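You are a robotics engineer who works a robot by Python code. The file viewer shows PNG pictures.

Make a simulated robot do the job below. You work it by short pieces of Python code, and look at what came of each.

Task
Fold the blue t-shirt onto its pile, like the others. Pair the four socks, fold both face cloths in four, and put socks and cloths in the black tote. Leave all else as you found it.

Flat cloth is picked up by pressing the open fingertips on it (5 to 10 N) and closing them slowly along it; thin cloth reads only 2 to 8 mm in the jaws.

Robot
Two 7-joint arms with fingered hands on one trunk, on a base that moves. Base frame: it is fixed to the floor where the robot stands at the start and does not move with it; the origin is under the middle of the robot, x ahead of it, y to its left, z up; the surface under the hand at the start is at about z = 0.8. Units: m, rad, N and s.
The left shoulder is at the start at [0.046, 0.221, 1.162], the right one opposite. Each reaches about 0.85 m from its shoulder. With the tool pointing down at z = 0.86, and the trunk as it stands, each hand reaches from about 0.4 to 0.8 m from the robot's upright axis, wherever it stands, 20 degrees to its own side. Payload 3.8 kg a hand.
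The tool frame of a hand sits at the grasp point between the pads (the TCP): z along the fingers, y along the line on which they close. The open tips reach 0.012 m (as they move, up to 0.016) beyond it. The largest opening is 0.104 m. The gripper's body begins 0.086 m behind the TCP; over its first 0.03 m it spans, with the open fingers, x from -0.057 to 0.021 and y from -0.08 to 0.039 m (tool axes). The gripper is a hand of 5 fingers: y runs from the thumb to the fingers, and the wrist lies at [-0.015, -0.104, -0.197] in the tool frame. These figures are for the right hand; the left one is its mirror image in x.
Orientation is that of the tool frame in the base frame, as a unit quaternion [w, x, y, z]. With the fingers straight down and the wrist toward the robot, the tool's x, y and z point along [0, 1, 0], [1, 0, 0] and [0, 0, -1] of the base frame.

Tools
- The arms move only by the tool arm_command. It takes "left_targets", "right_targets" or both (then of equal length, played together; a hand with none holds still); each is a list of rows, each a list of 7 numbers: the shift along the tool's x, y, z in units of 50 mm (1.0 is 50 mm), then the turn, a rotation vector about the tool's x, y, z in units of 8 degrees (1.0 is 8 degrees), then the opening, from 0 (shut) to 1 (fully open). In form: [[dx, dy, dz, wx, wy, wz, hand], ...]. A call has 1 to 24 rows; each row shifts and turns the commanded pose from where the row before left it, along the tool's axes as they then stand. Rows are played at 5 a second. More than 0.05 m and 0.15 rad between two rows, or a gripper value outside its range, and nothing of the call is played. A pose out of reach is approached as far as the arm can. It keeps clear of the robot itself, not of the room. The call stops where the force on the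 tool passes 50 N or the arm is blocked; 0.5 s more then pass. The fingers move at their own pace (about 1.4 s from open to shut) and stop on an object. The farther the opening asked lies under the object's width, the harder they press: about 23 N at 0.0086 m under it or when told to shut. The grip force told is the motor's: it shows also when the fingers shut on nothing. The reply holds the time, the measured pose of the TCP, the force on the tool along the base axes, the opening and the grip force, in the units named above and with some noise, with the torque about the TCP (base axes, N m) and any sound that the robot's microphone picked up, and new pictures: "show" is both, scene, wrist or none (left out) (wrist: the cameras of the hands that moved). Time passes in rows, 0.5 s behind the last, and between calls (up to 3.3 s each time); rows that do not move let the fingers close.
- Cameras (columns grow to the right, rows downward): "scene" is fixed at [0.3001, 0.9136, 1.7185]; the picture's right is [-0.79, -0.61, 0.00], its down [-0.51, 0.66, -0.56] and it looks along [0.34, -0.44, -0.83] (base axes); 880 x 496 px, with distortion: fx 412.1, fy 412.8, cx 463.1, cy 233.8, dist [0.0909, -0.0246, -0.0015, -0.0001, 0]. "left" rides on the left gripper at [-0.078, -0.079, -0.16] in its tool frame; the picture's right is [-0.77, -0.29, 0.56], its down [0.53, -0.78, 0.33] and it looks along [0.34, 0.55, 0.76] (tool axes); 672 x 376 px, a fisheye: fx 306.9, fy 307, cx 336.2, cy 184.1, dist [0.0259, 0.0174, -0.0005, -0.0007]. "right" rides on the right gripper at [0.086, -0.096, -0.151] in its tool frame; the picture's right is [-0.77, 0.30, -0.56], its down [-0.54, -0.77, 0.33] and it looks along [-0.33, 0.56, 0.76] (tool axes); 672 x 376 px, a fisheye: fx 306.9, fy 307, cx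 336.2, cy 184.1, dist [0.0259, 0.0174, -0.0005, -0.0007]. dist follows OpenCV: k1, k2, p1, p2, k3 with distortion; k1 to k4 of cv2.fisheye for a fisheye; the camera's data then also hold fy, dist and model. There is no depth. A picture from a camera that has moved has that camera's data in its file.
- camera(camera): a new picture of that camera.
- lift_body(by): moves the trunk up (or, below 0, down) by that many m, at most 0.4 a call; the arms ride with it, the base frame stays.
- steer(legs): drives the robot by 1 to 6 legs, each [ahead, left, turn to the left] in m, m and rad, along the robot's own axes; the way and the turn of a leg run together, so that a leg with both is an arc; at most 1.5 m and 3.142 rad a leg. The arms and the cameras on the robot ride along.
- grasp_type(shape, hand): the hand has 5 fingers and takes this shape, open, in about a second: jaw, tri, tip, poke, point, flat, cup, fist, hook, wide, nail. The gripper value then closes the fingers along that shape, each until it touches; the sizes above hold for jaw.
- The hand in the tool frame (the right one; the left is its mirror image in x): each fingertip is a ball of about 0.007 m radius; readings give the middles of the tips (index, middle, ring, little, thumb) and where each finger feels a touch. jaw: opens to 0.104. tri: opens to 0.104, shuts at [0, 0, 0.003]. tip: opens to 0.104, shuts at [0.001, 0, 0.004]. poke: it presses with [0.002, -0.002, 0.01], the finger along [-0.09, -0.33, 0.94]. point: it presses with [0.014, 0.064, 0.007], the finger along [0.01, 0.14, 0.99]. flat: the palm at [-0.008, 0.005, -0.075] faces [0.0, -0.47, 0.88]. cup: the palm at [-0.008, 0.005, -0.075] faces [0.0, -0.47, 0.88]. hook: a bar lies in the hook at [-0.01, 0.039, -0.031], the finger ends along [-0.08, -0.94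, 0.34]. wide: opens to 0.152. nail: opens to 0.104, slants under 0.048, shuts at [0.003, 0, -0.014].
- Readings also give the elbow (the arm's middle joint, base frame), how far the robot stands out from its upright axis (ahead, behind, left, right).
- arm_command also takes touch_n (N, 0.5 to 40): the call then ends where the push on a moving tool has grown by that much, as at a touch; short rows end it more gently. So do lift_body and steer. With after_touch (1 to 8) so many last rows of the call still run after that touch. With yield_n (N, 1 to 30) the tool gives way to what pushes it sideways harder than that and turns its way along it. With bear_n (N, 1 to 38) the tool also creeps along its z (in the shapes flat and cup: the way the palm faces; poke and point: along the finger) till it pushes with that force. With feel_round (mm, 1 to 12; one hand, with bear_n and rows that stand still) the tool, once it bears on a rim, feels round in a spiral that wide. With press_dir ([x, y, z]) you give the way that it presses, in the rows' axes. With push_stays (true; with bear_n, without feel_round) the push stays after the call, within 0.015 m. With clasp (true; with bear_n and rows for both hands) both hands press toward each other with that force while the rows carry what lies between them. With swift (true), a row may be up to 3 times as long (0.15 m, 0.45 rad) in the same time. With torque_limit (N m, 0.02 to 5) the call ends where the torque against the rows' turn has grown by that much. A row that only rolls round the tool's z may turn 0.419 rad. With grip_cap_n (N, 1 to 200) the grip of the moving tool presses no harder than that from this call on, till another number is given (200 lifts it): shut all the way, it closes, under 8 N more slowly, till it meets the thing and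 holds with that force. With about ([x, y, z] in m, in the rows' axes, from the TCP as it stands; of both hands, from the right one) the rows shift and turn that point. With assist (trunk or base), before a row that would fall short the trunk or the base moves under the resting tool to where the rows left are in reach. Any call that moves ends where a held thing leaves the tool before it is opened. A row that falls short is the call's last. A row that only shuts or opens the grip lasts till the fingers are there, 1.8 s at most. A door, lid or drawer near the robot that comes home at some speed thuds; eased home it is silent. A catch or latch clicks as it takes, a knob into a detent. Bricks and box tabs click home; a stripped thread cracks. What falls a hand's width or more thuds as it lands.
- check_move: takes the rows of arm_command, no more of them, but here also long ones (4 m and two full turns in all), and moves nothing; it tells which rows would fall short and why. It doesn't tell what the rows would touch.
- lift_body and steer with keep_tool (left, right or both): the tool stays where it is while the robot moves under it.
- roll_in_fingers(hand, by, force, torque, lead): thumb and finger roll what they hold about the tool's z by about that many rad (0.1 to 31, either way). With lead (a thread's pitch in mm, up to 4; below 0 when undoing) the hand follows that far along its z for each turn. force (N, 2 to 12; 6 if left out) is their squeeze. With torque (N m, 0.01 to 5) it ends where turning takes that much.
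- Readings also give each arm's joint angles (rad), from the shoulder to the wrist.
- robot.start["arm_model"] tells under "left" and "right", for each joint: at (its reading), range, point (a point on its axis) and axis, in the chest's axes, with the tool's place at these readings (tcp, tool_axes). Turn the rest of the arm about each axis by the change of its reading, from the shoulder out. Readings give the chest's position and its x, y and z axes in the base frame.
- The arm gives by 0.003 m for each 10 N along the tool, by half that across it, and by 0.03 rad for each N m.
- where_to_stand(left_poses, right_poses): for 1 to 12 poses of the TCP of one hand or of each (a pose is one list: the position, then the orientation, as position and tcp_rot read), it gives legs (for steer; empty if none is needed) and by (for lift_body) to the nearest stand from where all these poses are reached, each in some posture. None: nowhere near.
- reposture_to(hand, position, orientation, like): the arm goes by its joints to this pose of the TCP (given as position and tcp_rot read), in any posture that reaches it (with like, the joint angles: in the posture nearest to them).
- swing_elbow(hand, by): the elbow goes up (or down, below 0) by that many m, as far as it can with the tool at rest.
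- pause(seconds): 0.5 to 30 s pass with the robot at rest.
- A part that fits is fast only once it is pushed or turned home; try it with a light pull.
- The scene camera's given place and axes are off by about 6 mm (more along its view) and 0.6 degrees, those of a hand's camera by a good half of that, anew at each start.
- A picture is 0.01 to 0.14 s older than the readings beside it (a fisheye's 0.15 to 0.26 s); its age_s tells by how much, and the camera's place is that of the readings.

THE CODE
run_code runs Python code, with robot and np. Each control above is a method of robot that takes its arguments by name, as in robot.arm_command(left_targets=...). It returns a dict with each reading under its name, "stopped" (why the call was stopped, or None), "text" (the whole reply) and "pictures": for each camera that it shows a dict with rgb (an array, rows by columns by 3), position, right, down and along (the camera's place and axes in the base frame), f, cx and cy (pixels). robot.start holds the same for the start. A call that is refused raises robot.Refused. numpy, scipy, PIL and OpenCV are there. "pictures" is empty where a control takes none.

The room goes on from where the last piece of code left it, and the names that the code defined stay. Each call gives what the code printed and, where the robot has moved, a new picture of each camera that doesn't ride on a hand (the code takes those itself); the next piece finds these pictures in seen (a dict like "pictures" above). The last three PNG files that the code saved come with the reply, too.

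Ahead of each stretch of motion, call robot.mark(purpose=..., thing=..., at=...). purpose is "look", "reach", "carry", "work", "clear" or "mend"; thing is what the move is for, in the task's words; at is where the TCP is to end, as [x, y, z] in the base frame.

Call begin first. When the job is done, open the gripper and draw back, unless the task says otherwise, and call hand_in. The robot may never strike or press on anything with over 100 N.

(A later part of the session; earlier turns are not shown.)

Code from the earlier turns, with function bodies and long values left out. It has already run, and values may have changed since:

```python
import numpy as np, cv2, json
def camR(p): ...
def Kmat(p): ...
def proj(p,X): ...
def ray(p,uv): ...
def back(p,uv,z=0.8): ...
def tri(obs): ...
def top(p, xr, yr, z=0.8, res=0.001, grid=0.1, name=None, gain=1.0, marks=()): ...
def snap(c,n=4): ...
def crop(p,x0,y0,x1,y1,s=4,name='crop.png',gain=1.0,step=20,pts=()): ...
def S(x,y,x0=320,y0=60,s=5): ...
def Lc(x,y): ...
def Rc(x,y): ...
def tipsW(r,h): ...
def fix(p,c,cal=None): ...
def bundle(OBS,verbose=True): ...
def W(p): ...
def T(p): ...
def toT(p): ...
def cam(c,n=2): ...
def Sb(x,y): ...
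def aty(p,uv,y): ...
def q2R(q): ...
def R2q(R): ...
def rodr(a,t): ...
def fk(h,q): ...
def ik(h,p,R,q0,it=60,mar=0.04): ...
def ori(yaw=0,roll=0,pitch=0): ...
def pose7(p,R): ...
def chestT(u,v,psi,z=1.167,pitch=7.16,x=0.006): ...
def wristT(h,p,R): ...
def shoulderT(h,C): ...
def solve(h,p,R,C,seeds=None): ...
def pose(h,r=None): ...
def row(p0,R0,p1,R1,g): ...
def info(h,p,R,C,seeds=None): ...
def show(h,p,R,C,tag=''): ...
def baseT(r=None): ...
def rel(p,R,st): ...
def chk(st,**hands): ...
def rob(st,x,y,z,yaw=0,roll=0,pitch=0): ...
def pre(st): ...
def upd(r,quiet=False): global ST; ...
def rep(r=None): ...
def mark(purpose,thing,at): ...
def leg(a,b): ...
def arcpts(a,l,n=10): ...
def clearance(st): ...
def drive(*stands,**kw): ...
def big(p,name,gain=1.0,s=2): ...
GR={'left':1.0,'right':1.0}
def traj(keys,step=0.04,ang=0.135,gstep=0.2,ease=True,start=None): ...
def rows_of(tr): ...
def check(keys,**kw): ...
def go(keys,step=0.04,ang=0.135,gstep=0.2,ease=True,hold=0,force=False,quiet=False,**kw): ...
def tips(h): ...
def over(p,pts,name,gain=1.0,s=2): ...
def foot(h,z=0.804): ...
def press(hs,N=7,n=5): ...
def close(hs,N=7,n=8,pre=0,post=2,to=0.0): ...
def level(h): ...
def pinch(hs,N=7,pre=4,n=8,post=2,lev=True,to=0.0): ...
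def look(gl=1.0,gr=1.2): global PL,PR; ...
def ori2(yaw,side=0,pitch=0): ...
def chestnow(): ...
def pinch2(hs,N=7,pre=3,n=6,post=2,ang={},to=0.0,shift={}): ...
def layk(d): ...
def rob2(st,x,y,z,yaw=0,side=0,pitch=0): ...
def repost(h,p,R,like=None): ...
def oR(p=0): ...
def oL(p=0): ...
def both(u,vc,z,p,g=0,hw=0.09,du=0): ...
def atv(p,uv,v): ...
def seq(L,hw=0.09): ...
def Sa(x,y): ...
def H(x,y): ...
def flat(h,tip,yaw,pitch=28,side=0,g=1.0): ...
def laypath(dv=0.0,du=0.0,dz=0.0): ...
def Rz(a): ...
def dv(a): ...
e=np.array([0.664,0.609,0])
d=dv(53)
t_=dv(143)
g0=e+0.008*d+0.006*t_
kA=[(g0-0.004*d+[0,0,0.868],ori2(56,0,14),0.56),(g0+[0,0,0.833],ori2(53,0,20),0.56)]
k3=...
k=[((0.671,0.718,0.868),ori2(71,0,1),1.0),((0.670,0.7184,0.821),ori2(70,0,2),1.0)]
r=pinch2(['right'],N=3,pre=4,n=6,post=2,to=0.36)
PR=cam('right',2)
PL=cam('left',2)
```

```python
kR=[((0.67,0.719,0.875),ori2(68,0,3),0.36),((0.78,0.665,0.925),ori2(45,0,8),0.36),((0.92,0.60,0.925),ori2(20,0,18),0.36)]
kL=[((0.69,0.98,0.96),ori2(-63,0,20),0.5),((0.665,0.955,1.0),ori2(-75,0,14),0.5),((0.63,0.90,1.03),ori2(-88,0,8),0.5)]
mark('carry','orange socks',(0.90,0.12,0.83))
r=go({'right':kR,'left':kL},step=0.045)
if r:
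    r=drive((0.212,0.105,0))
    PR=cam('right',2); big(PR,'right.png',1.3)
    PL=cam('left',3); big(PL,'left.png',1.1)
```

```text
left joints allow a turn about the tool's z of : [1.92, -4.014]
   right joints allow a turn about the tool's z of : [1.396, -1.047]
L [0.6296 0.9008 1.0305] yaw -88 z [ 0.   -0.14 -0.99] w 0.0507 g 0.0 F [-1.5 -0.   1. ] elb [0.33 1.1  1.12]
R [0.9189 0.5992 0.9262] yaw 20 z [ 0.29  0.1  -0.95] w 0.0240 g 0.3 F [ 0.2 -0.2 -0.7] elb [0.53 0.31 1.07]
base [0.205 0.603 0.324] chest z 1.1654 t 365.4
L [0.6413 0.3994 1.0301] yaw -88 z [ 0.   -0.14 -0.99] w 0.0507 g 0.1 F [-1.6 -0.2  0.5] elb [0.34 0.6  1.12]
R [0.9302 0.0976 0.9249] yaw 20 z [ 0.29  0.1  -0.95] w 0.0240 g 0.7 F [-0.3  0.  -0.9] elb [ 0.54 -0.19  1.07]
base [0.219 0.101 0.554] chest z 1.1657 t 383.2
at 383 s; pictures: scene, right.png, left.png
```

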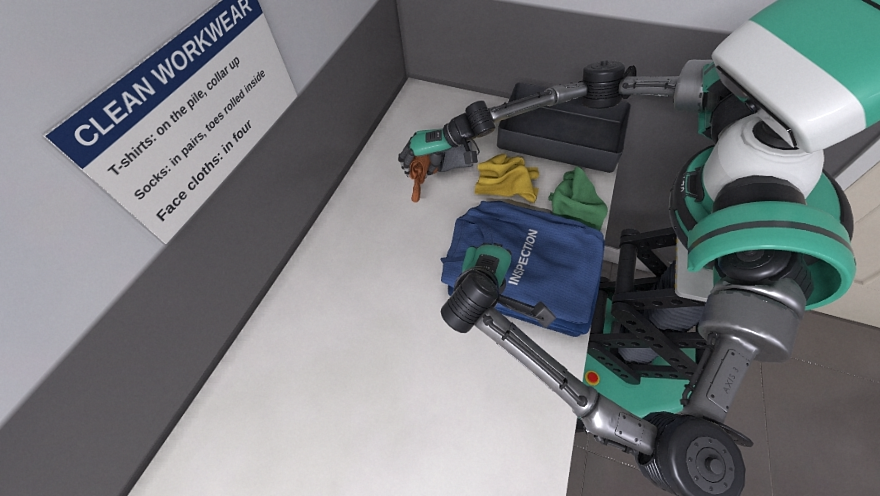

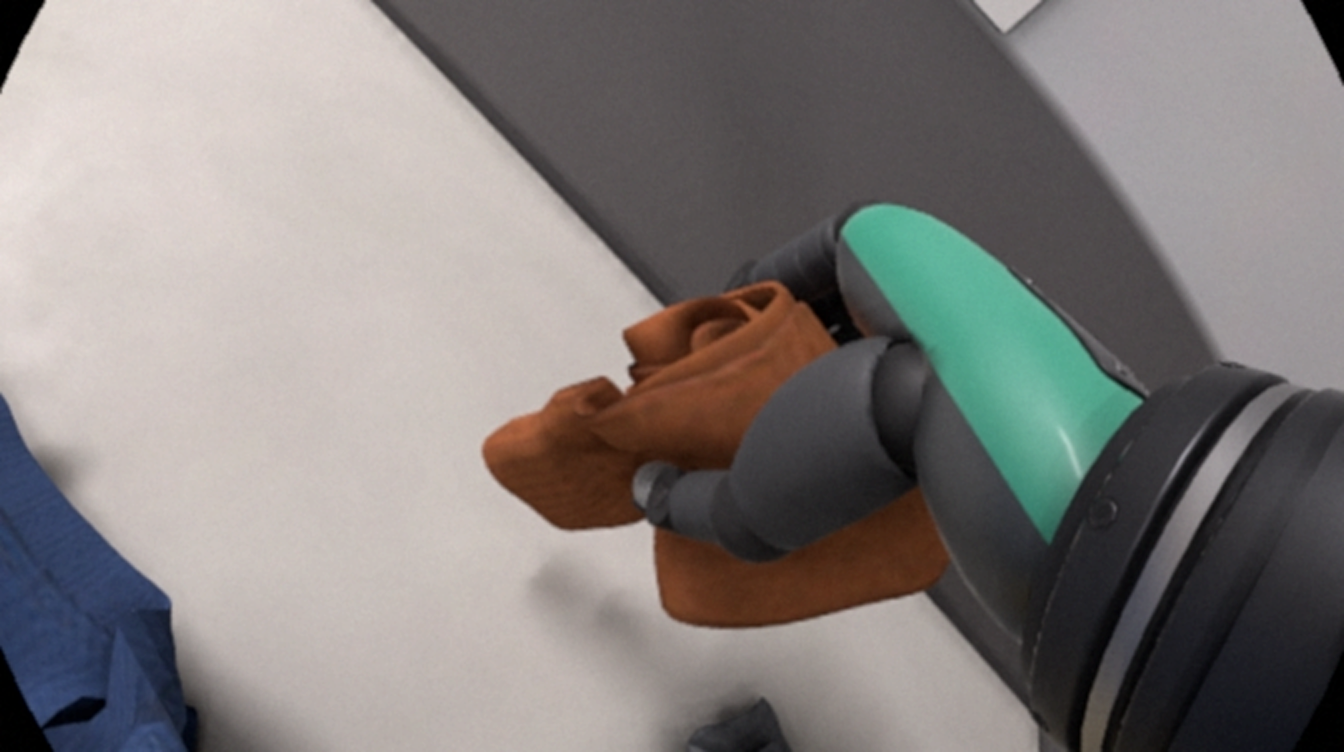

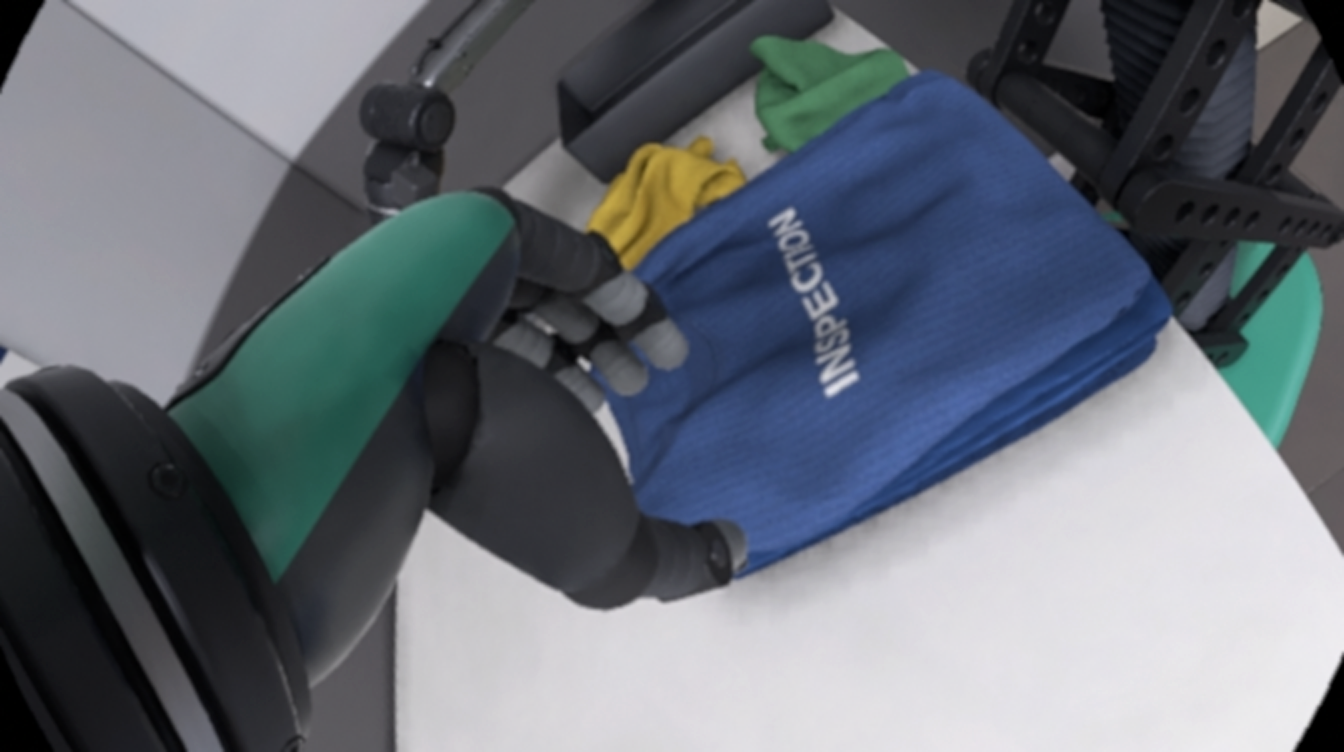

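```python
kR=[((0.948,0.125,0.882),ori2(18,0,24),0.36),((0.92,0.122,0.853),ori2(18,0,19),0.36),((0.892,0.117,0.831),ori2(18,0,9),0.36),((0.897,0.119,0.826),ori2(18,0,-8),0.38)]
kL=[((0.635,0.33,1.03),ori2(-90,0,6),0.5),((0.63,0.26,1.02),ori2(-92,0,3),0.5),((0.625,0.20,1.01),ori2(-94,0,0),0.5),((0.62,0.15,1.0),ori2(-95,0,-3),0.5)]
mark('carry','orange socks',kR[-1][0])
r=go({'right':kR,'left':kL},step=0.03)
if r:
    PR=cam('right',2); big(PR,'right.png',1.3)
    PL=cam('left',4); big(PL,'left.png',1.1)
```

```text
left joints allow a turn about the tool's z of : [2.618, -3.84]
   right joints allow a turn about the tool's z of : [0.524, -0.349]
L [0.6192 0.1491 0.9999] yaw -95 z [ 0.01  0.05 -1.  ] w 0.0507 g 0.0 F [-1.5 -0.   0.8] elb [0.48 0.5  1.07]
R [0.8968 0.118  0.8262] yaw 18 z [-0.13 -0.04 -0.99] w 0.0403 g 0.1 F [-0.4  0.3 -0.1] elb [ 0.55 -0.08  1.08]
base [0.219 0.101 0.496] chest z 1.1657 t 385.7
at 386 s; pictures: scene, right.png, left.png
```

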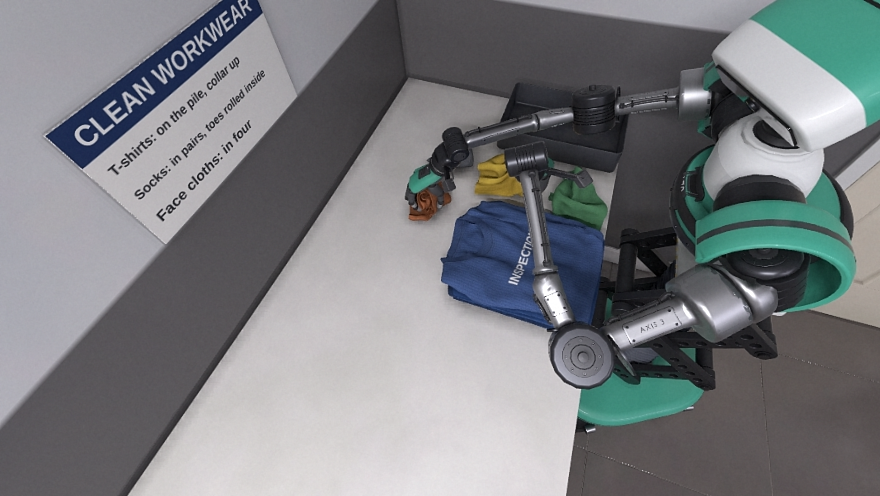

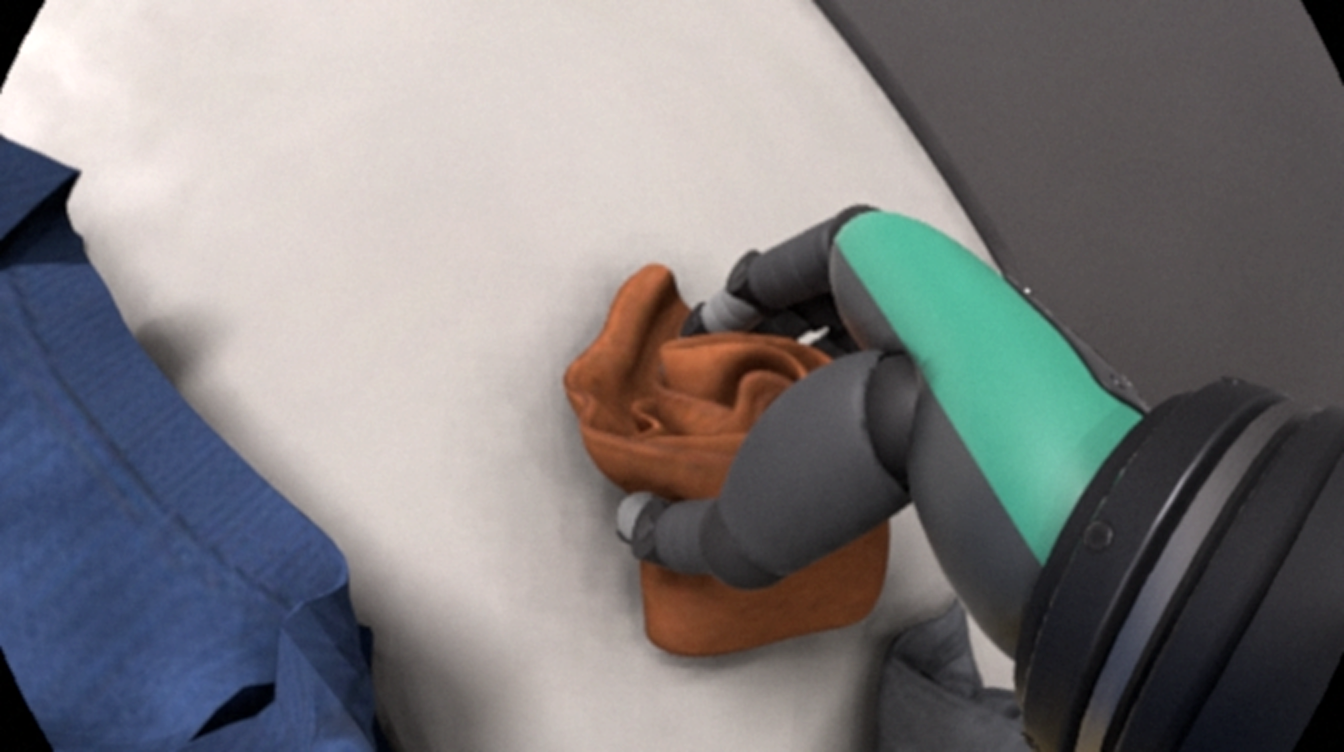

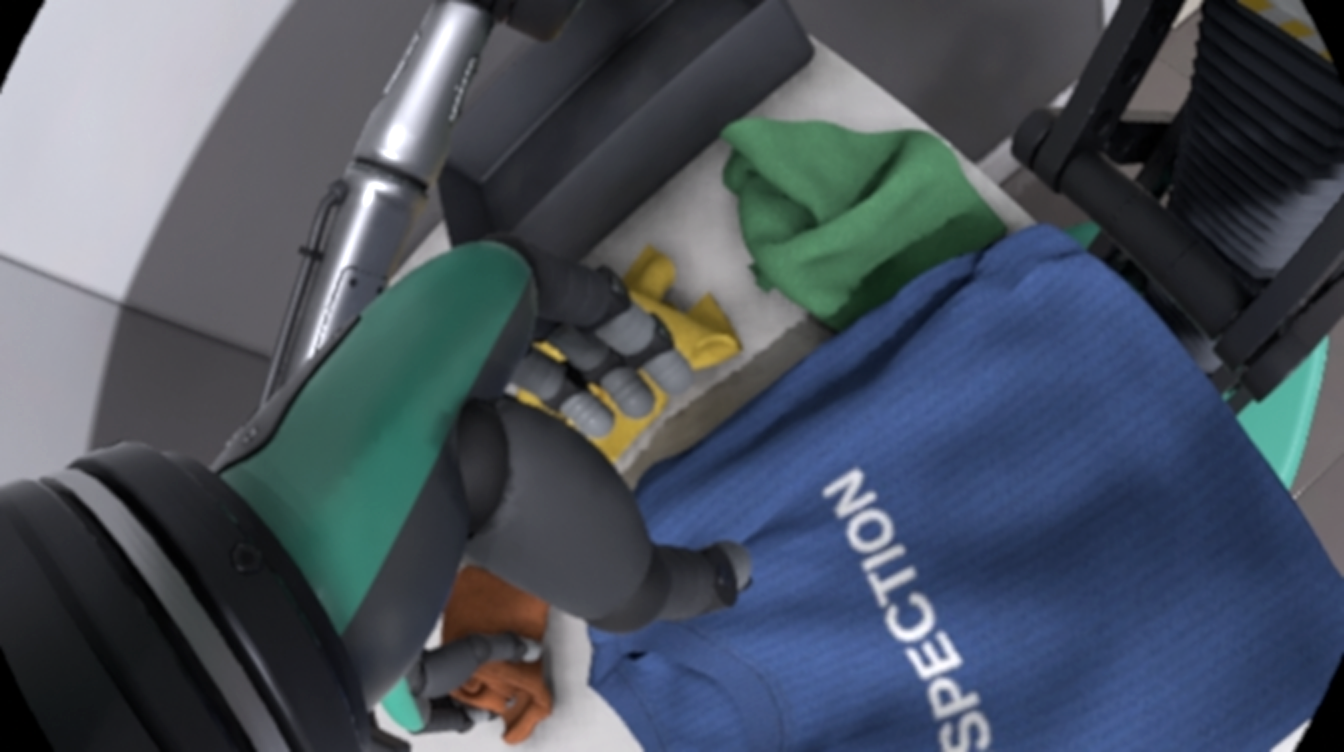

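```python
PLg1=PL
print([k for k in PR.keys()])
def vcam(h,p,R):
    P=PR if h=='right' else PL
    p0,R0=VREF[h]
    Q=dict(VREFP[h]); M=R*R0.inv()
    Q['position']=np.array(p)+M.apply(np.array(Q['position'])-p0)
    for k in ('right','down','along'): Q[k]=M.apply(np.array(Q[k]))
    return Q
VREF={h:pose(h) for h in ('left','right')}; VREFP={'left':PL,'right':PR}
pts=np.array([[0.799,0.022,0.8],[0.627,-0.055,0.8],[0.647,-0.135,0.8],[0.78,-0.14,0.8],[0.441,0.057,0.8],[0.53,-0.16,0.8],[0.44,-0.1,0.8],[0.59,-0.02,0.8]])
for p,y,pi in [((0.66,-0.16,0.98),45,-5),((0.68,-0.17,0.98),70,-10),((0.72,-0.15,0.98),90,-10),((0.70,-0.18,1.0),70,-20),((0.68,-0.2,1.0),60,-15)]:
    print(p,y,pi,proj(vcam('right',p,ori2(y,0,pi)),pts).round().astype(int).tolist())
crop(PLg1,290,30,540,240,5,'l.png',1.5)
```

```text
['position', 'right', 'down', 'along', 'f', 'cx', 'cy', 'fy', 'dist', 'model', 'age_s', 'rgb', 'raw']
(0.66, -0.16, 0.98) 45 -5 [[311, 95], [204, 162], [237, 226], [333, 205], [37, 96], [140, 276], [45, 237], [167, 138]]
(0.68, -0.17, 0.98) 70 -10 [[360, 117], [235, 129], [238, 197], [338, 222], [125, 14], [131, 196], [72, 123], [213, 95]]
(0.72, -0.15, 0.98) 90 -10 [[365, 155], [235, 124], [213, 188], [306, 250], [176, -9], [115, 148], [91, 66], [226, 86]]
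(0.7, -0.18, 1.0) 70 -20 [[365, 86], [236, 97], [236, 163], [334, 191], [132, -12], [137, 161], [83, 95], [216, 65]]
(0.68, -0.2, 1.0) 60 -15 [[345, 73], [226, 103], [238, 167], [335, 177], [102, 13], [139, 182], [72, 126], [200, 74]]
at 386 s; pictures: l.png
```

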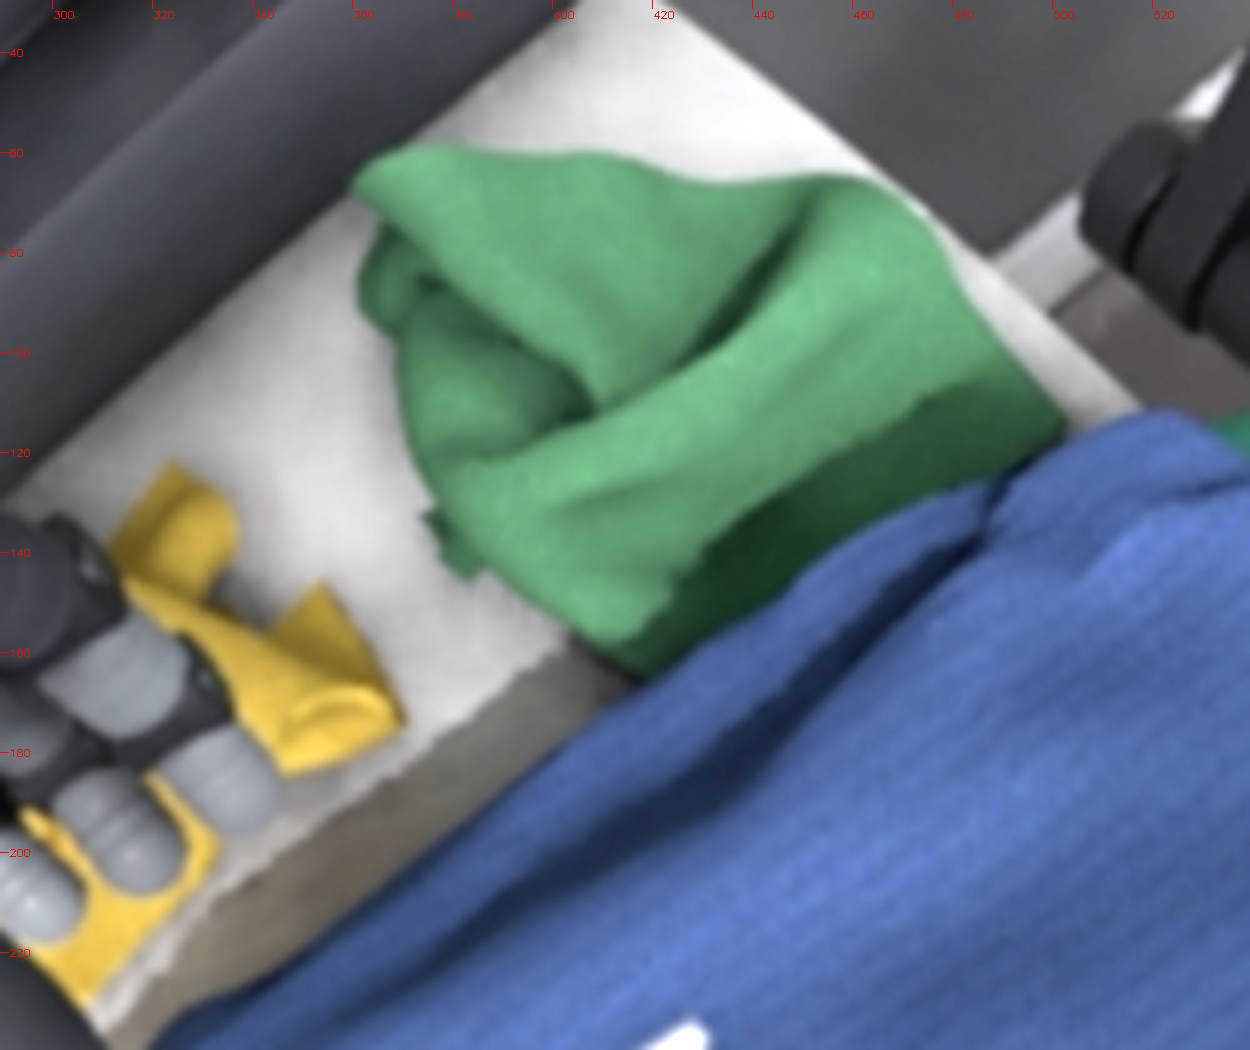

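```python
kR=[((0.90,0.12,0.828),ori2(18,0,-8),0.95),((0.90,0.115,0.905),ori2(18,0,-3),0.95),((0.80,-0.06,0.96),ori2(35,0,-6),0.6),((0.69,-0.15,0.97),ori2(52,0,-12),0.45)]
mark('reach','face cloth',kR[-1][0])
r=go({'right':kR},step=0.04,gstep=0.14)
if r:
    PR=cam('right',5); crop(PR,0,20,400,300,4,'right.png',1.5)
    PL=cam('left',3); big(PL,'left.png',1.1)
```

```text
STOPPED: stopped in row 16 (right hand): the arm was blocked (forearm on something outside); the commanded pose is now the measured one
   right joints allow a turn about the tool's z of : [3.316, -2.618]
   the right forearm leant on something, up to 14 N : 
   stops so far : 1
   stopped in row 16 (right hand) : the arm was blocked (forearm on something outside); the commanded pose is now the measured one
L [0.6193 0.1491 1.    ] yaw -95 z [ 0.01  0.05 -1.  ] w 0.0507 g 0.0 F [-1.5 -0.1  0.8] elb [0.48 0.5  1.07]
R [ 0.6948 -0.1456  0.9694] yaw 51 z [-0.12 -0.16 -0.98] w 0.0382 g 9.0 F [-0.1 -0.1  0.4] elb [ 0.39 -0.38  1.13]
base [0.219 0.101 0.496] chest z 1.1651 t 390.7
at 391 s; pictures: scene, right.png, left.png
```

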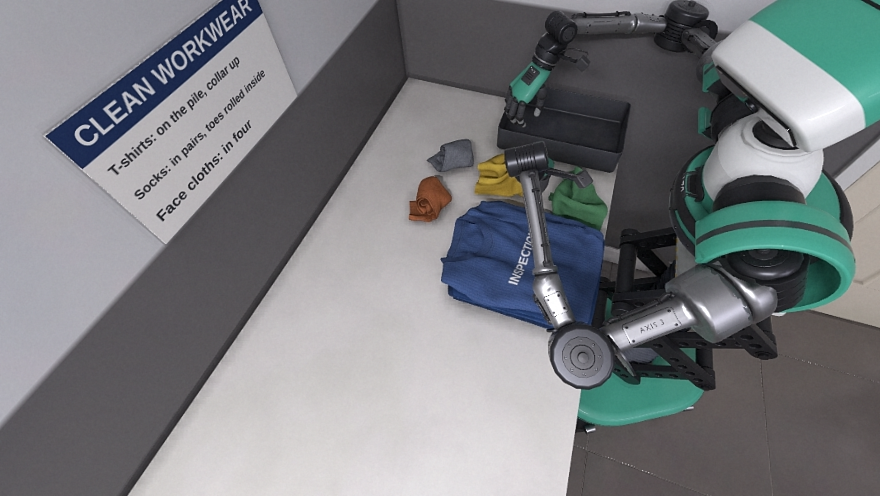

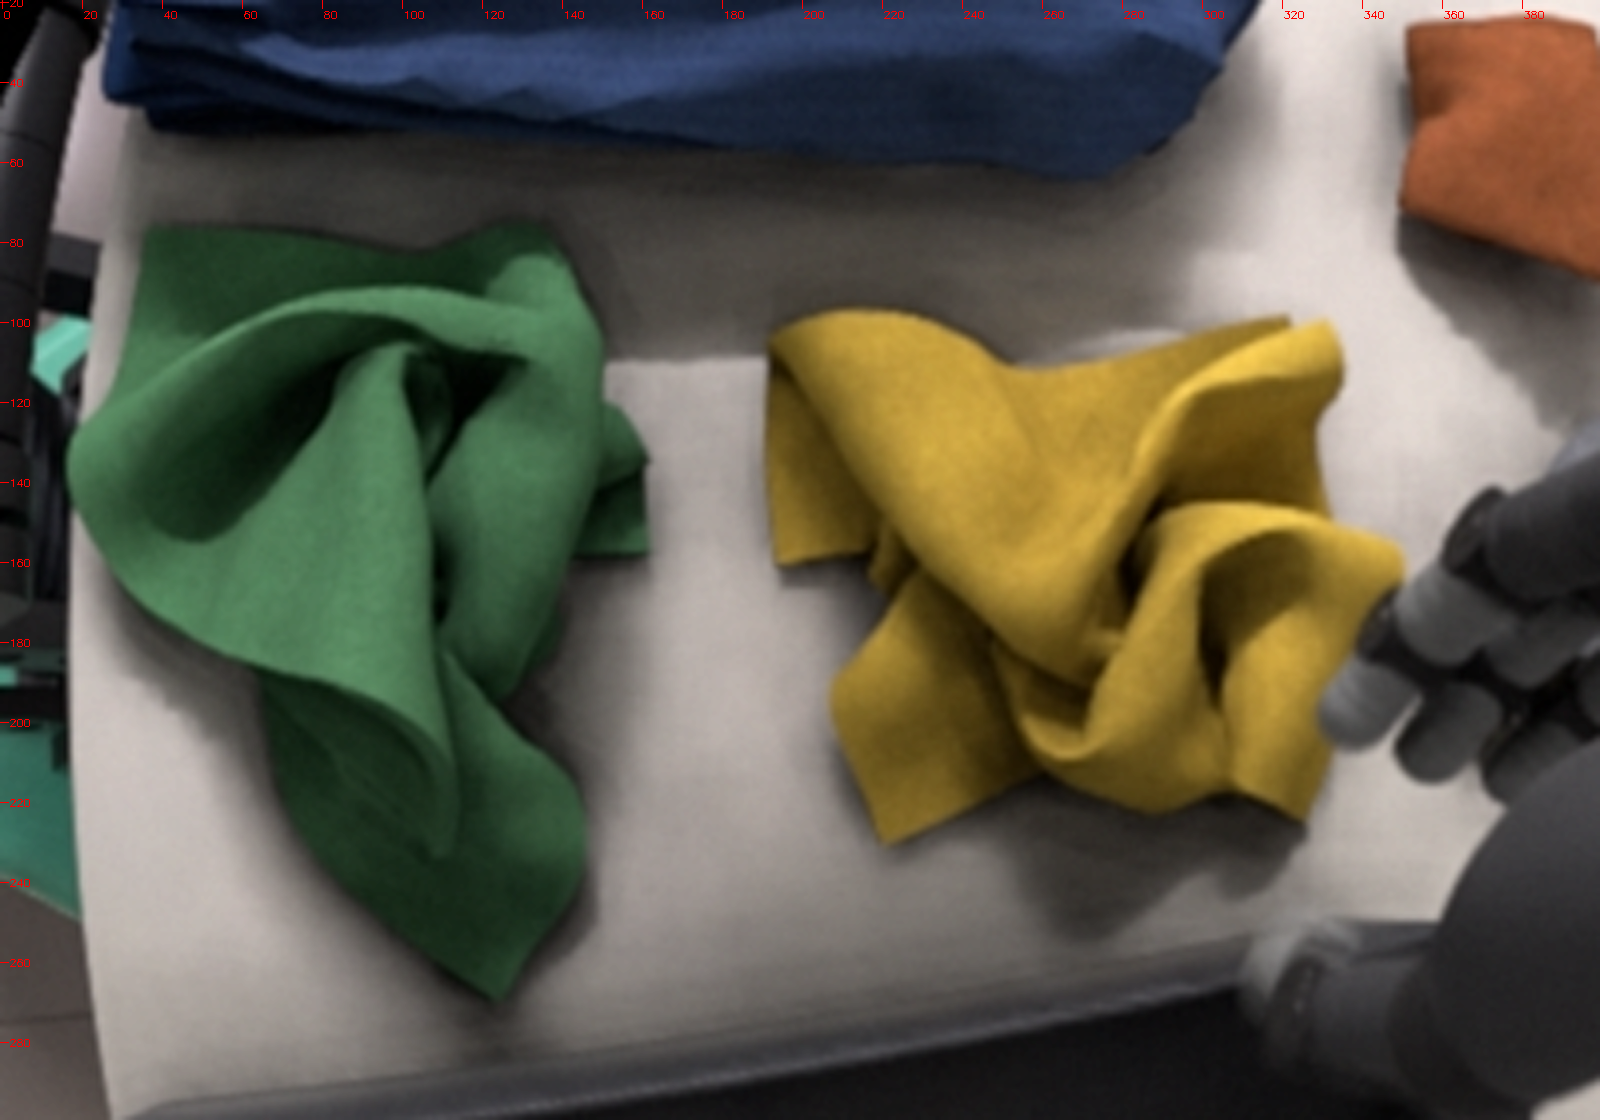

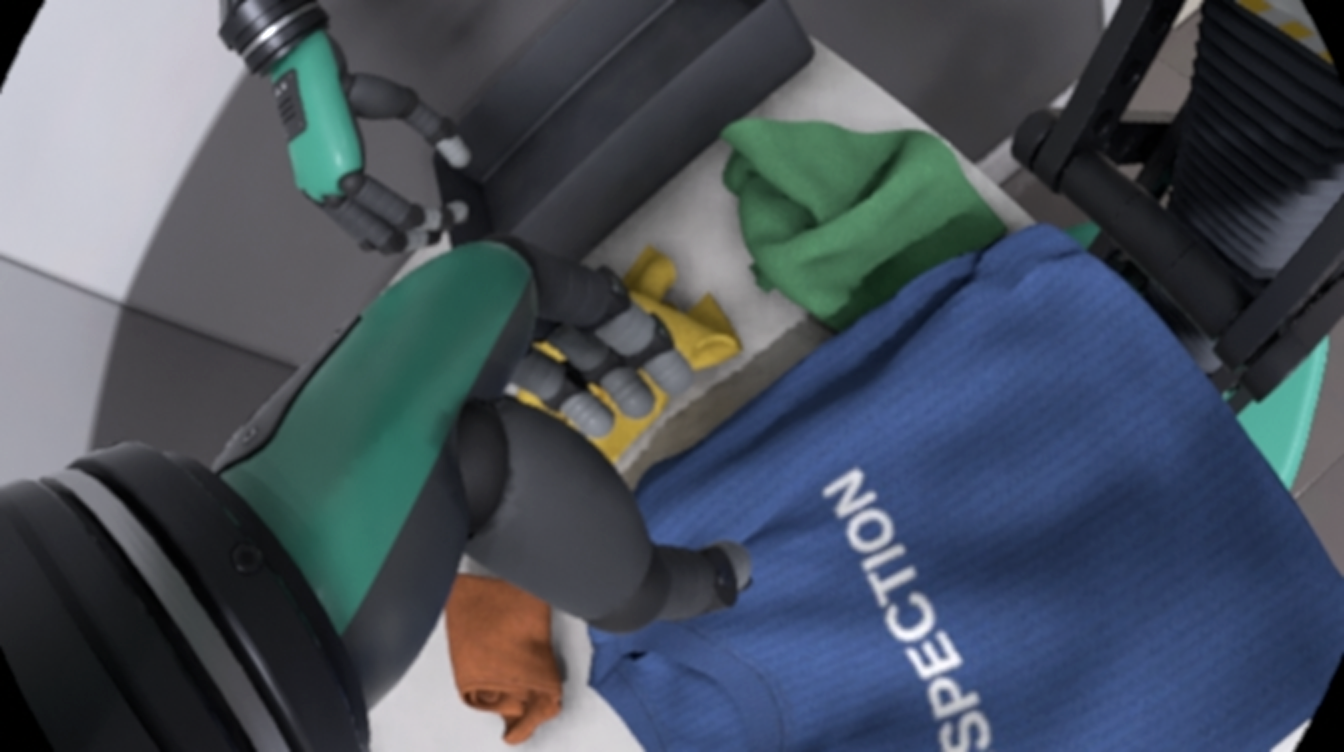

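```python
PRc=PR; PLc=PL
print(r['text'][:1500])
for nm,uv in dict(C1=(321,98),C2=(193,161),C3=(222,231),C4=(326,225),G1=(35,76),G2=(124,269),G3=(162,158),G3b=(162,134)).items():
    print(nm,back(PR,uv,0.803).round(3))
print('tip',tri([(PR,(108,233)),(PLg1,(360,67))]))
print('apex',tri([(PR,(17,137)),(PLg1,(460,65))]))
top(PRc,(0.4,0.85),(-0.2,0.1),0.803,0.0004,0.02,'top.png',1.6)
PS=cam('scene',6); crop(PS,465,140,625,235,8,'sc.png',1.3,step=10)
```

```text
time_s: 390.7
left_position: [0.534, 0.3473, 1.0]
left_tcp_rot: [-0.026, 0.991, 0.129, -0.002]
left_force: [-1.4, -0.6, 0.8]
left_moment: [0.18, -0.2, 0.11]
left_width: 0.0507
left_grip_force: 0.0
left_shape: jaw
left_fingertips: [[-0.0059, 0.033, 0.0039], [0.0106, 0.0325, 0.0031], [0.0267, 0.0339, 0.0001], [0.0433, 0.0358, -0.0118], [-0.0001, -0.0339, 0.0029]]
left_joint angles: [1.232, 0.705, -0.918, 1.983, 1.658, -1.489, -0.494]
left_elbow: [0.2879, 0.628, 1.07]
right_position: [0.7035, 0.0947, 0.9694]
right_tcp_rot: [-0.012, 0.165, 0.981, -0.099]
right_force: [-0.1, -0.1, 0.4]
right_moment: [0.02, -0.05, -0.05]
right_width: 0.0382
right_grip_force: 9.0
right_shape: jaw
right_fingertips: [[0.005, 0.0236, 0.0027], [-0.0107, 0.0261, 0.0037], [-0.0277, 0.0311, -0.0004], [-0.0415, 0.0332, -0.0124], [0.001, -0.0193, 0.0009]]
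right_joint angles: [1.347, 1.213, -1.1, 1.911, 1.595, -1.307, -0.229]
right_elbow: [0.499, -0.2291, 1.1289]
right joints allow a turn about the tool's z of: [3.316, -2.618]
the right forearm leant on something, up to 14 N
trunk travel left (down, up): [-0.237, 0.219]
robot x, y, heading: [0.1727, 0.1679, 0.349]
stands out: [0.55, 0.38, 0.47, 0.56]
chest position: [0.1788, 0.1706, 1.1651]
chest axes: [[0.9312, 0.3416, -0.1268], [-0.3444, 0.9388, -0.0001], [0.119, 0.0438, 0.9919]]
stops so far: 1
stopped in row 16 (right hand): the arm was blocked (forearm on something outside); the commanded pose is now the measured one
C1 [0.796 0.024 0.803]
C2 [ 0.622 -0.054  0.803]
C3 [ 0.645 -0.134  0.803]
C4 [ 0.774 -0.146  0.803]
G1 [0.434 0.06  0.803]
G2 [ 0.534 -0.16   0.803]
G3 [ 0.588 -0.048  0.803]
G3b [ 0.589 -0.021  0.803]
tip (array([ 0.53881796, -0.12213722,  0.84605671]), [7.6467379607019135, 4.716848393011286])
apex (array([ 0.43769701, -0.02049809,  0.82858154]), [3.800164725793834, 2.941661280948485])
at 391 s; pictures: top.png, sc.png
```

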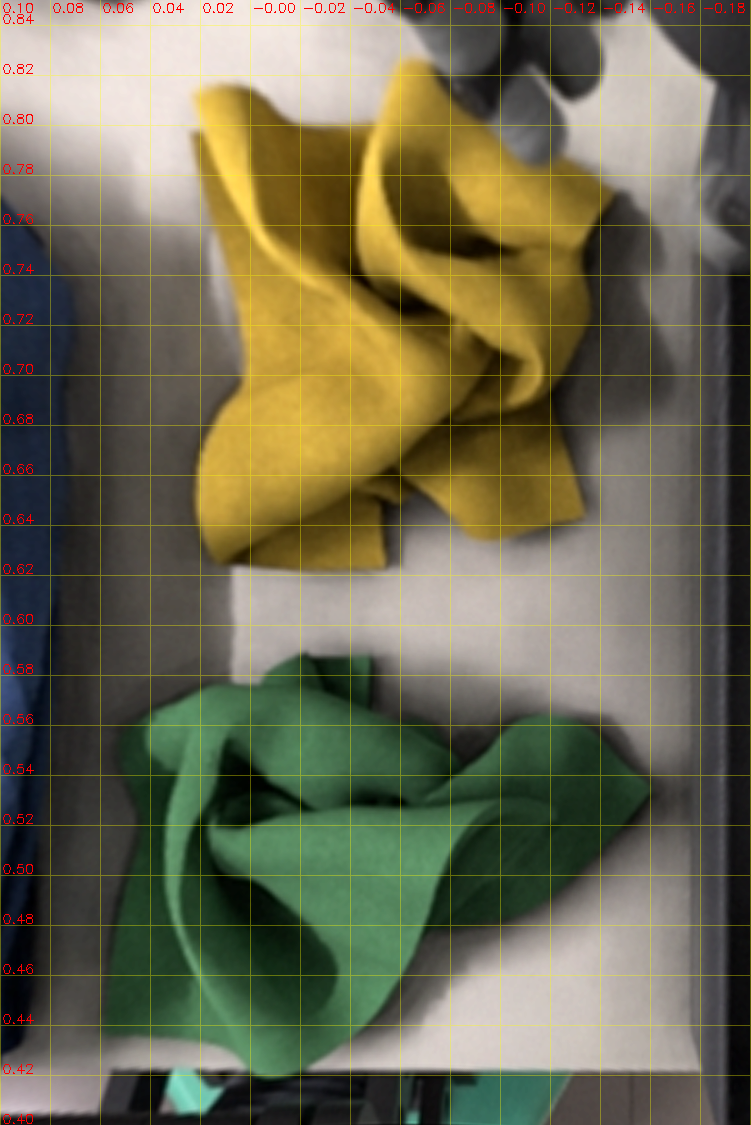

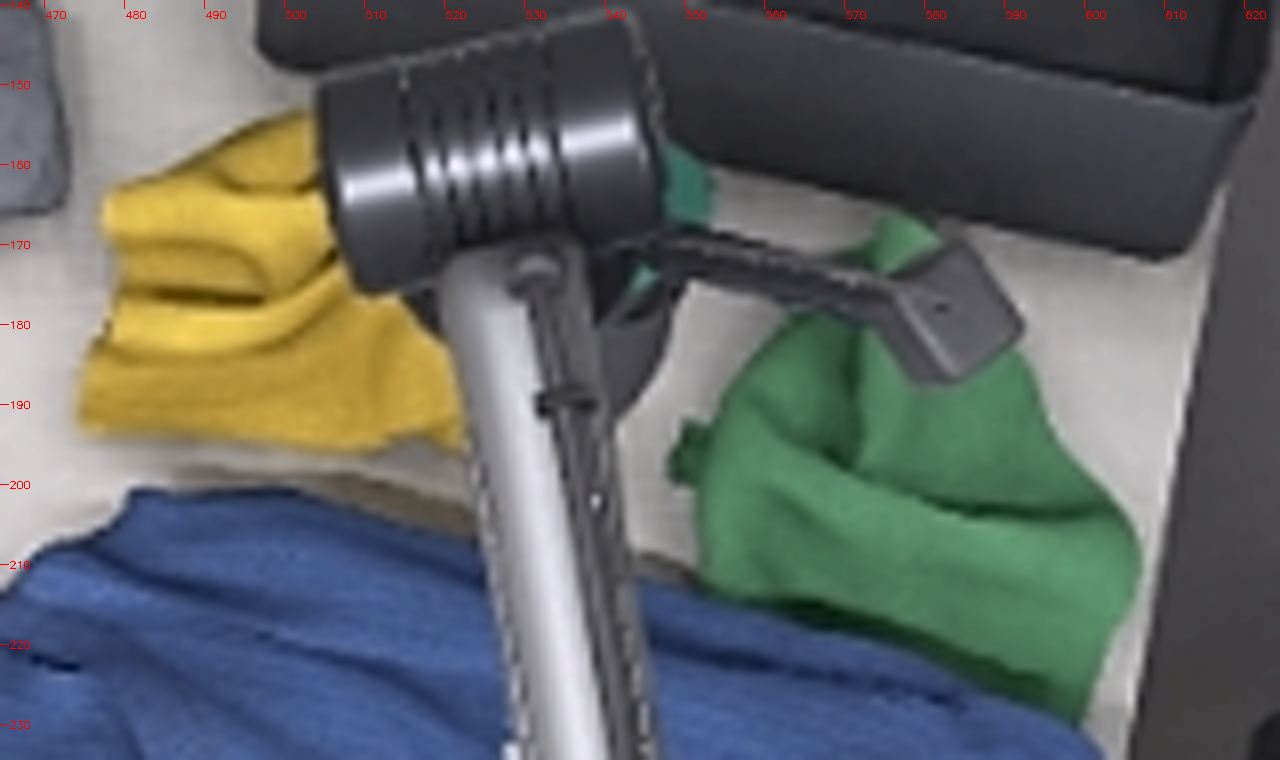

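```python
mark('mend','face cloth',(0.69,-0.045,0.97))
r=drive((0.21,0.205,0))
GR['right']=0.37
c1=np.array([0.792,0.011,0.82])
kL=[((0.72,0.13,0.94),ori2(-55,0,0),0.36),(c1+[-0.003,0.004,0.05],ori2(-18,-5,2),0.33),(c1+[0,0,0.002],ori2(-12,-6,2),0.33)]
kR=[((0.73,-0.13,0.96),ori2(38,0,-6),0.37),((0.765,-0.175,0.95),ori2(24,4,0),0.35),((0.77,-0.18,0.945),ori2(22,5,0),0.35)]
print(check({'left':kL,'right':kR}))
PR=cam('right',3); big(PR,'right.png',1.5)
PL=cam('left',2); big(PL,'left.png',1.1)
```

```text
stops so far : 1
L [0.6102 0.2525 1.0002] yaw -95 z [ 0.01  0.05 -1.  ] w 0.0507 g 0.0 F [-1.5  0.2  0.6] elb [0.47 0.6  1.07]
R [ 0.6841 -0.0428  0.9699] yaw 51 z [-0.12 -0.16 -0.98] w 0.0459 g 0.0 F [-0.2  0.2  0. ] elb [ 0.38 -0.28  1.13]
base [0.208 0.206 0.324] chest z 1.165 t 392.7
(13, 'every row is in reach')
at 393 s; pictures: scene, right.png, left.png
```

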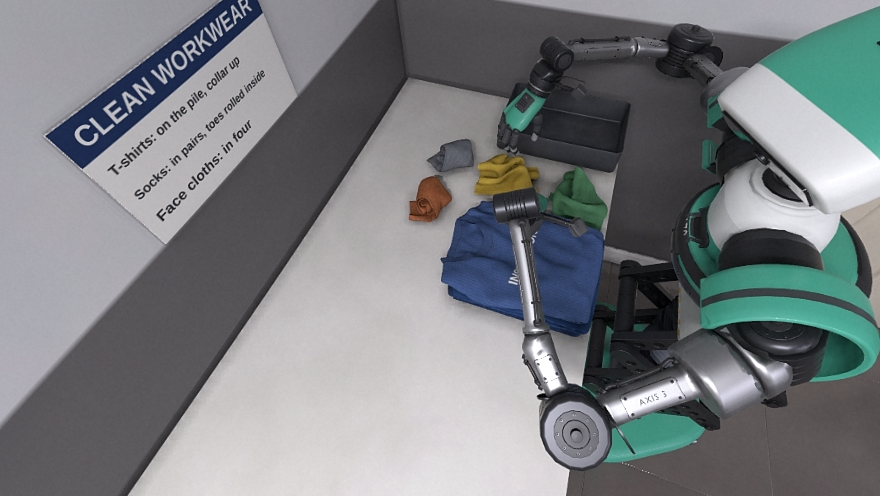

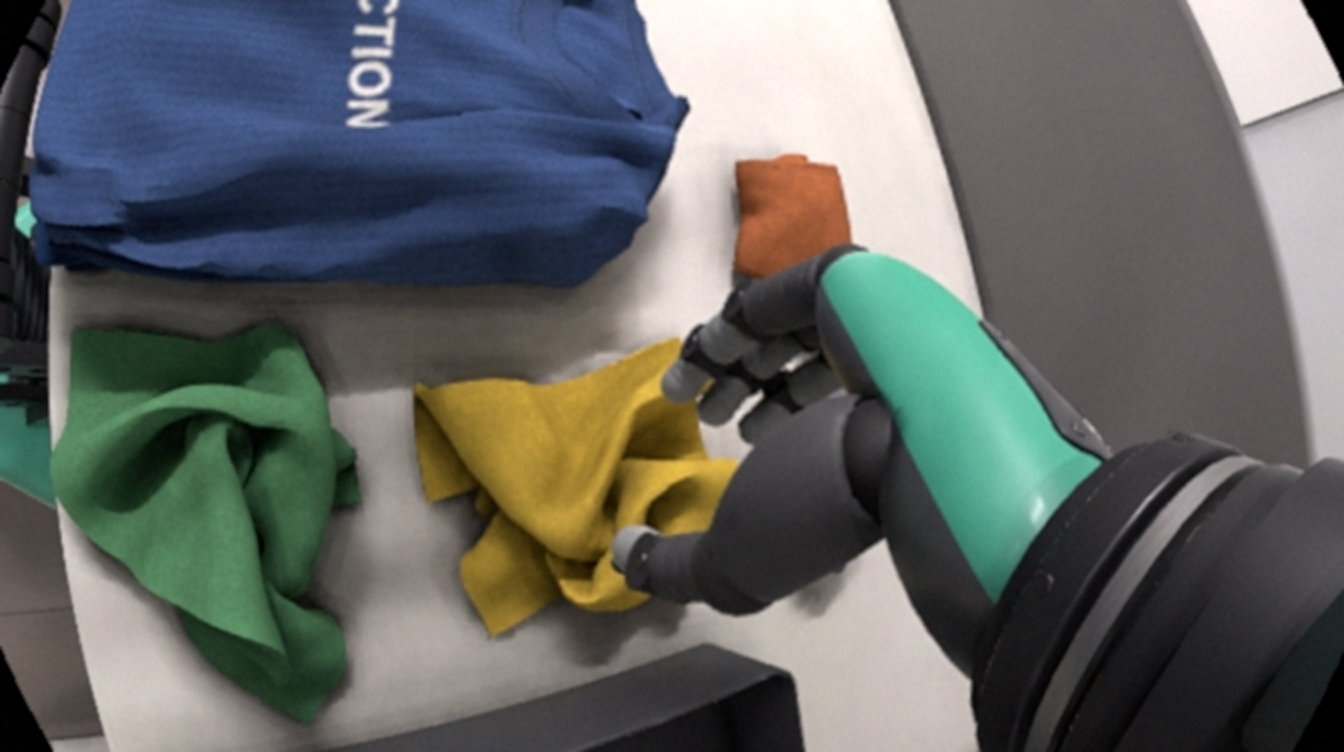

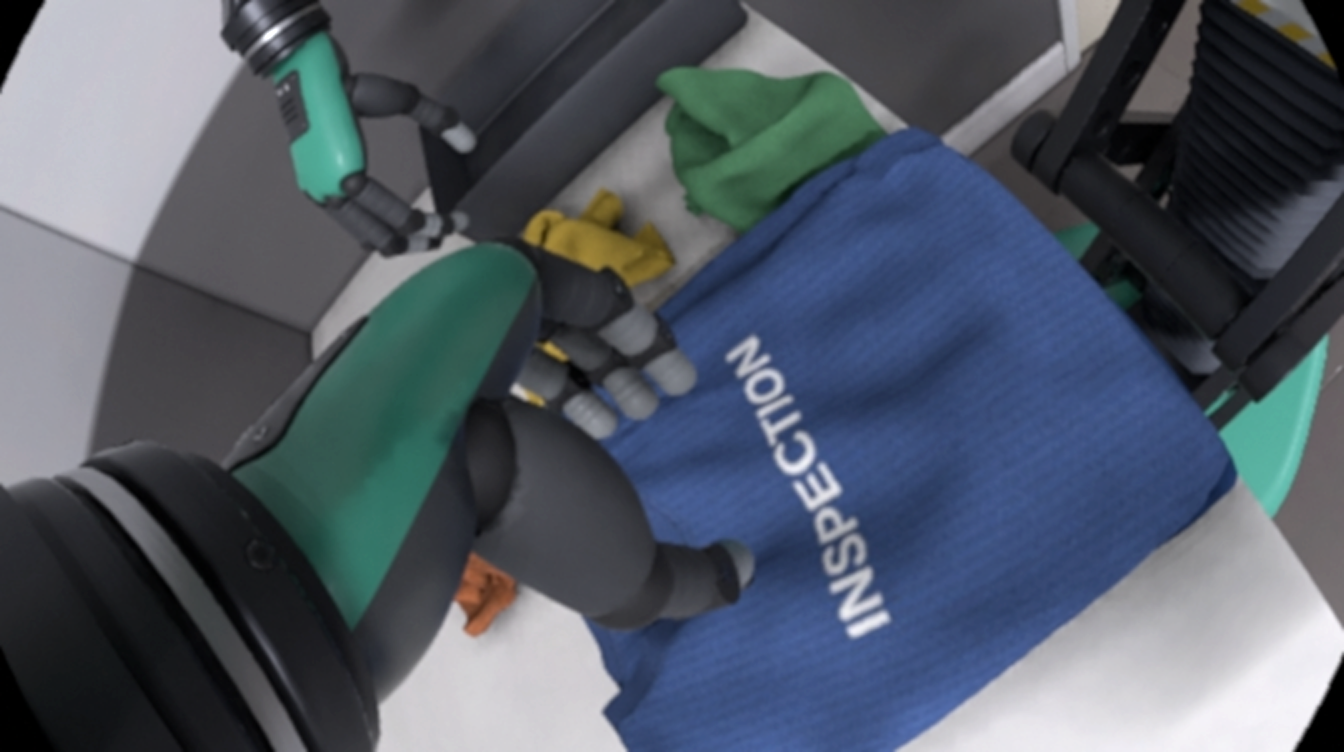

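```python
PRc2=PR; GR['right']=0.45
mark('reach','yellow face cloth',c1)
r=go({'left':kL,'right':kR},step=0.035)
if r:
    PL=cam('left',3); big(PL,'left.png',1.3); print(tips('left').round(3))
    PR=cam('right',3); big(PR,'right.png',1.5)
```

```text
left joints allow a turn about the tool's z of : [1.047, -0.349]
   right joints allow a turn about the tool's z of : [2.967, -1.396]
   stops so far : 1
L [0.7923 0.0098 0.821 ] yaw -12 z [ 0.01 -0.11 -0.99] w 0.0354 g 0.2 F [-0.3  0.1 -0.1] elb [0.52 0.34 1.06]
R [ 0.7705 -0.1812  0.9449] yaw 22 z [-0.03  0.09 -1.  ] w 0.0376 g 0.1 F [-0.2  0.2  0. ] elb [ 0.36 -0.29  1.12]
base [0.208 0.206 0.324] chest z 1.1652 t 396.4
[[ 0.816 -0.001  0.82 ]
 [ 0.818  0.014  0.816]
 [ 0.823  0.031  0.819]
 [ 0.827  0.047  0.83 ]
 [ 0.768  0.015  0.817]]
at 396 s; pictures: scene, left.png, right.png
```

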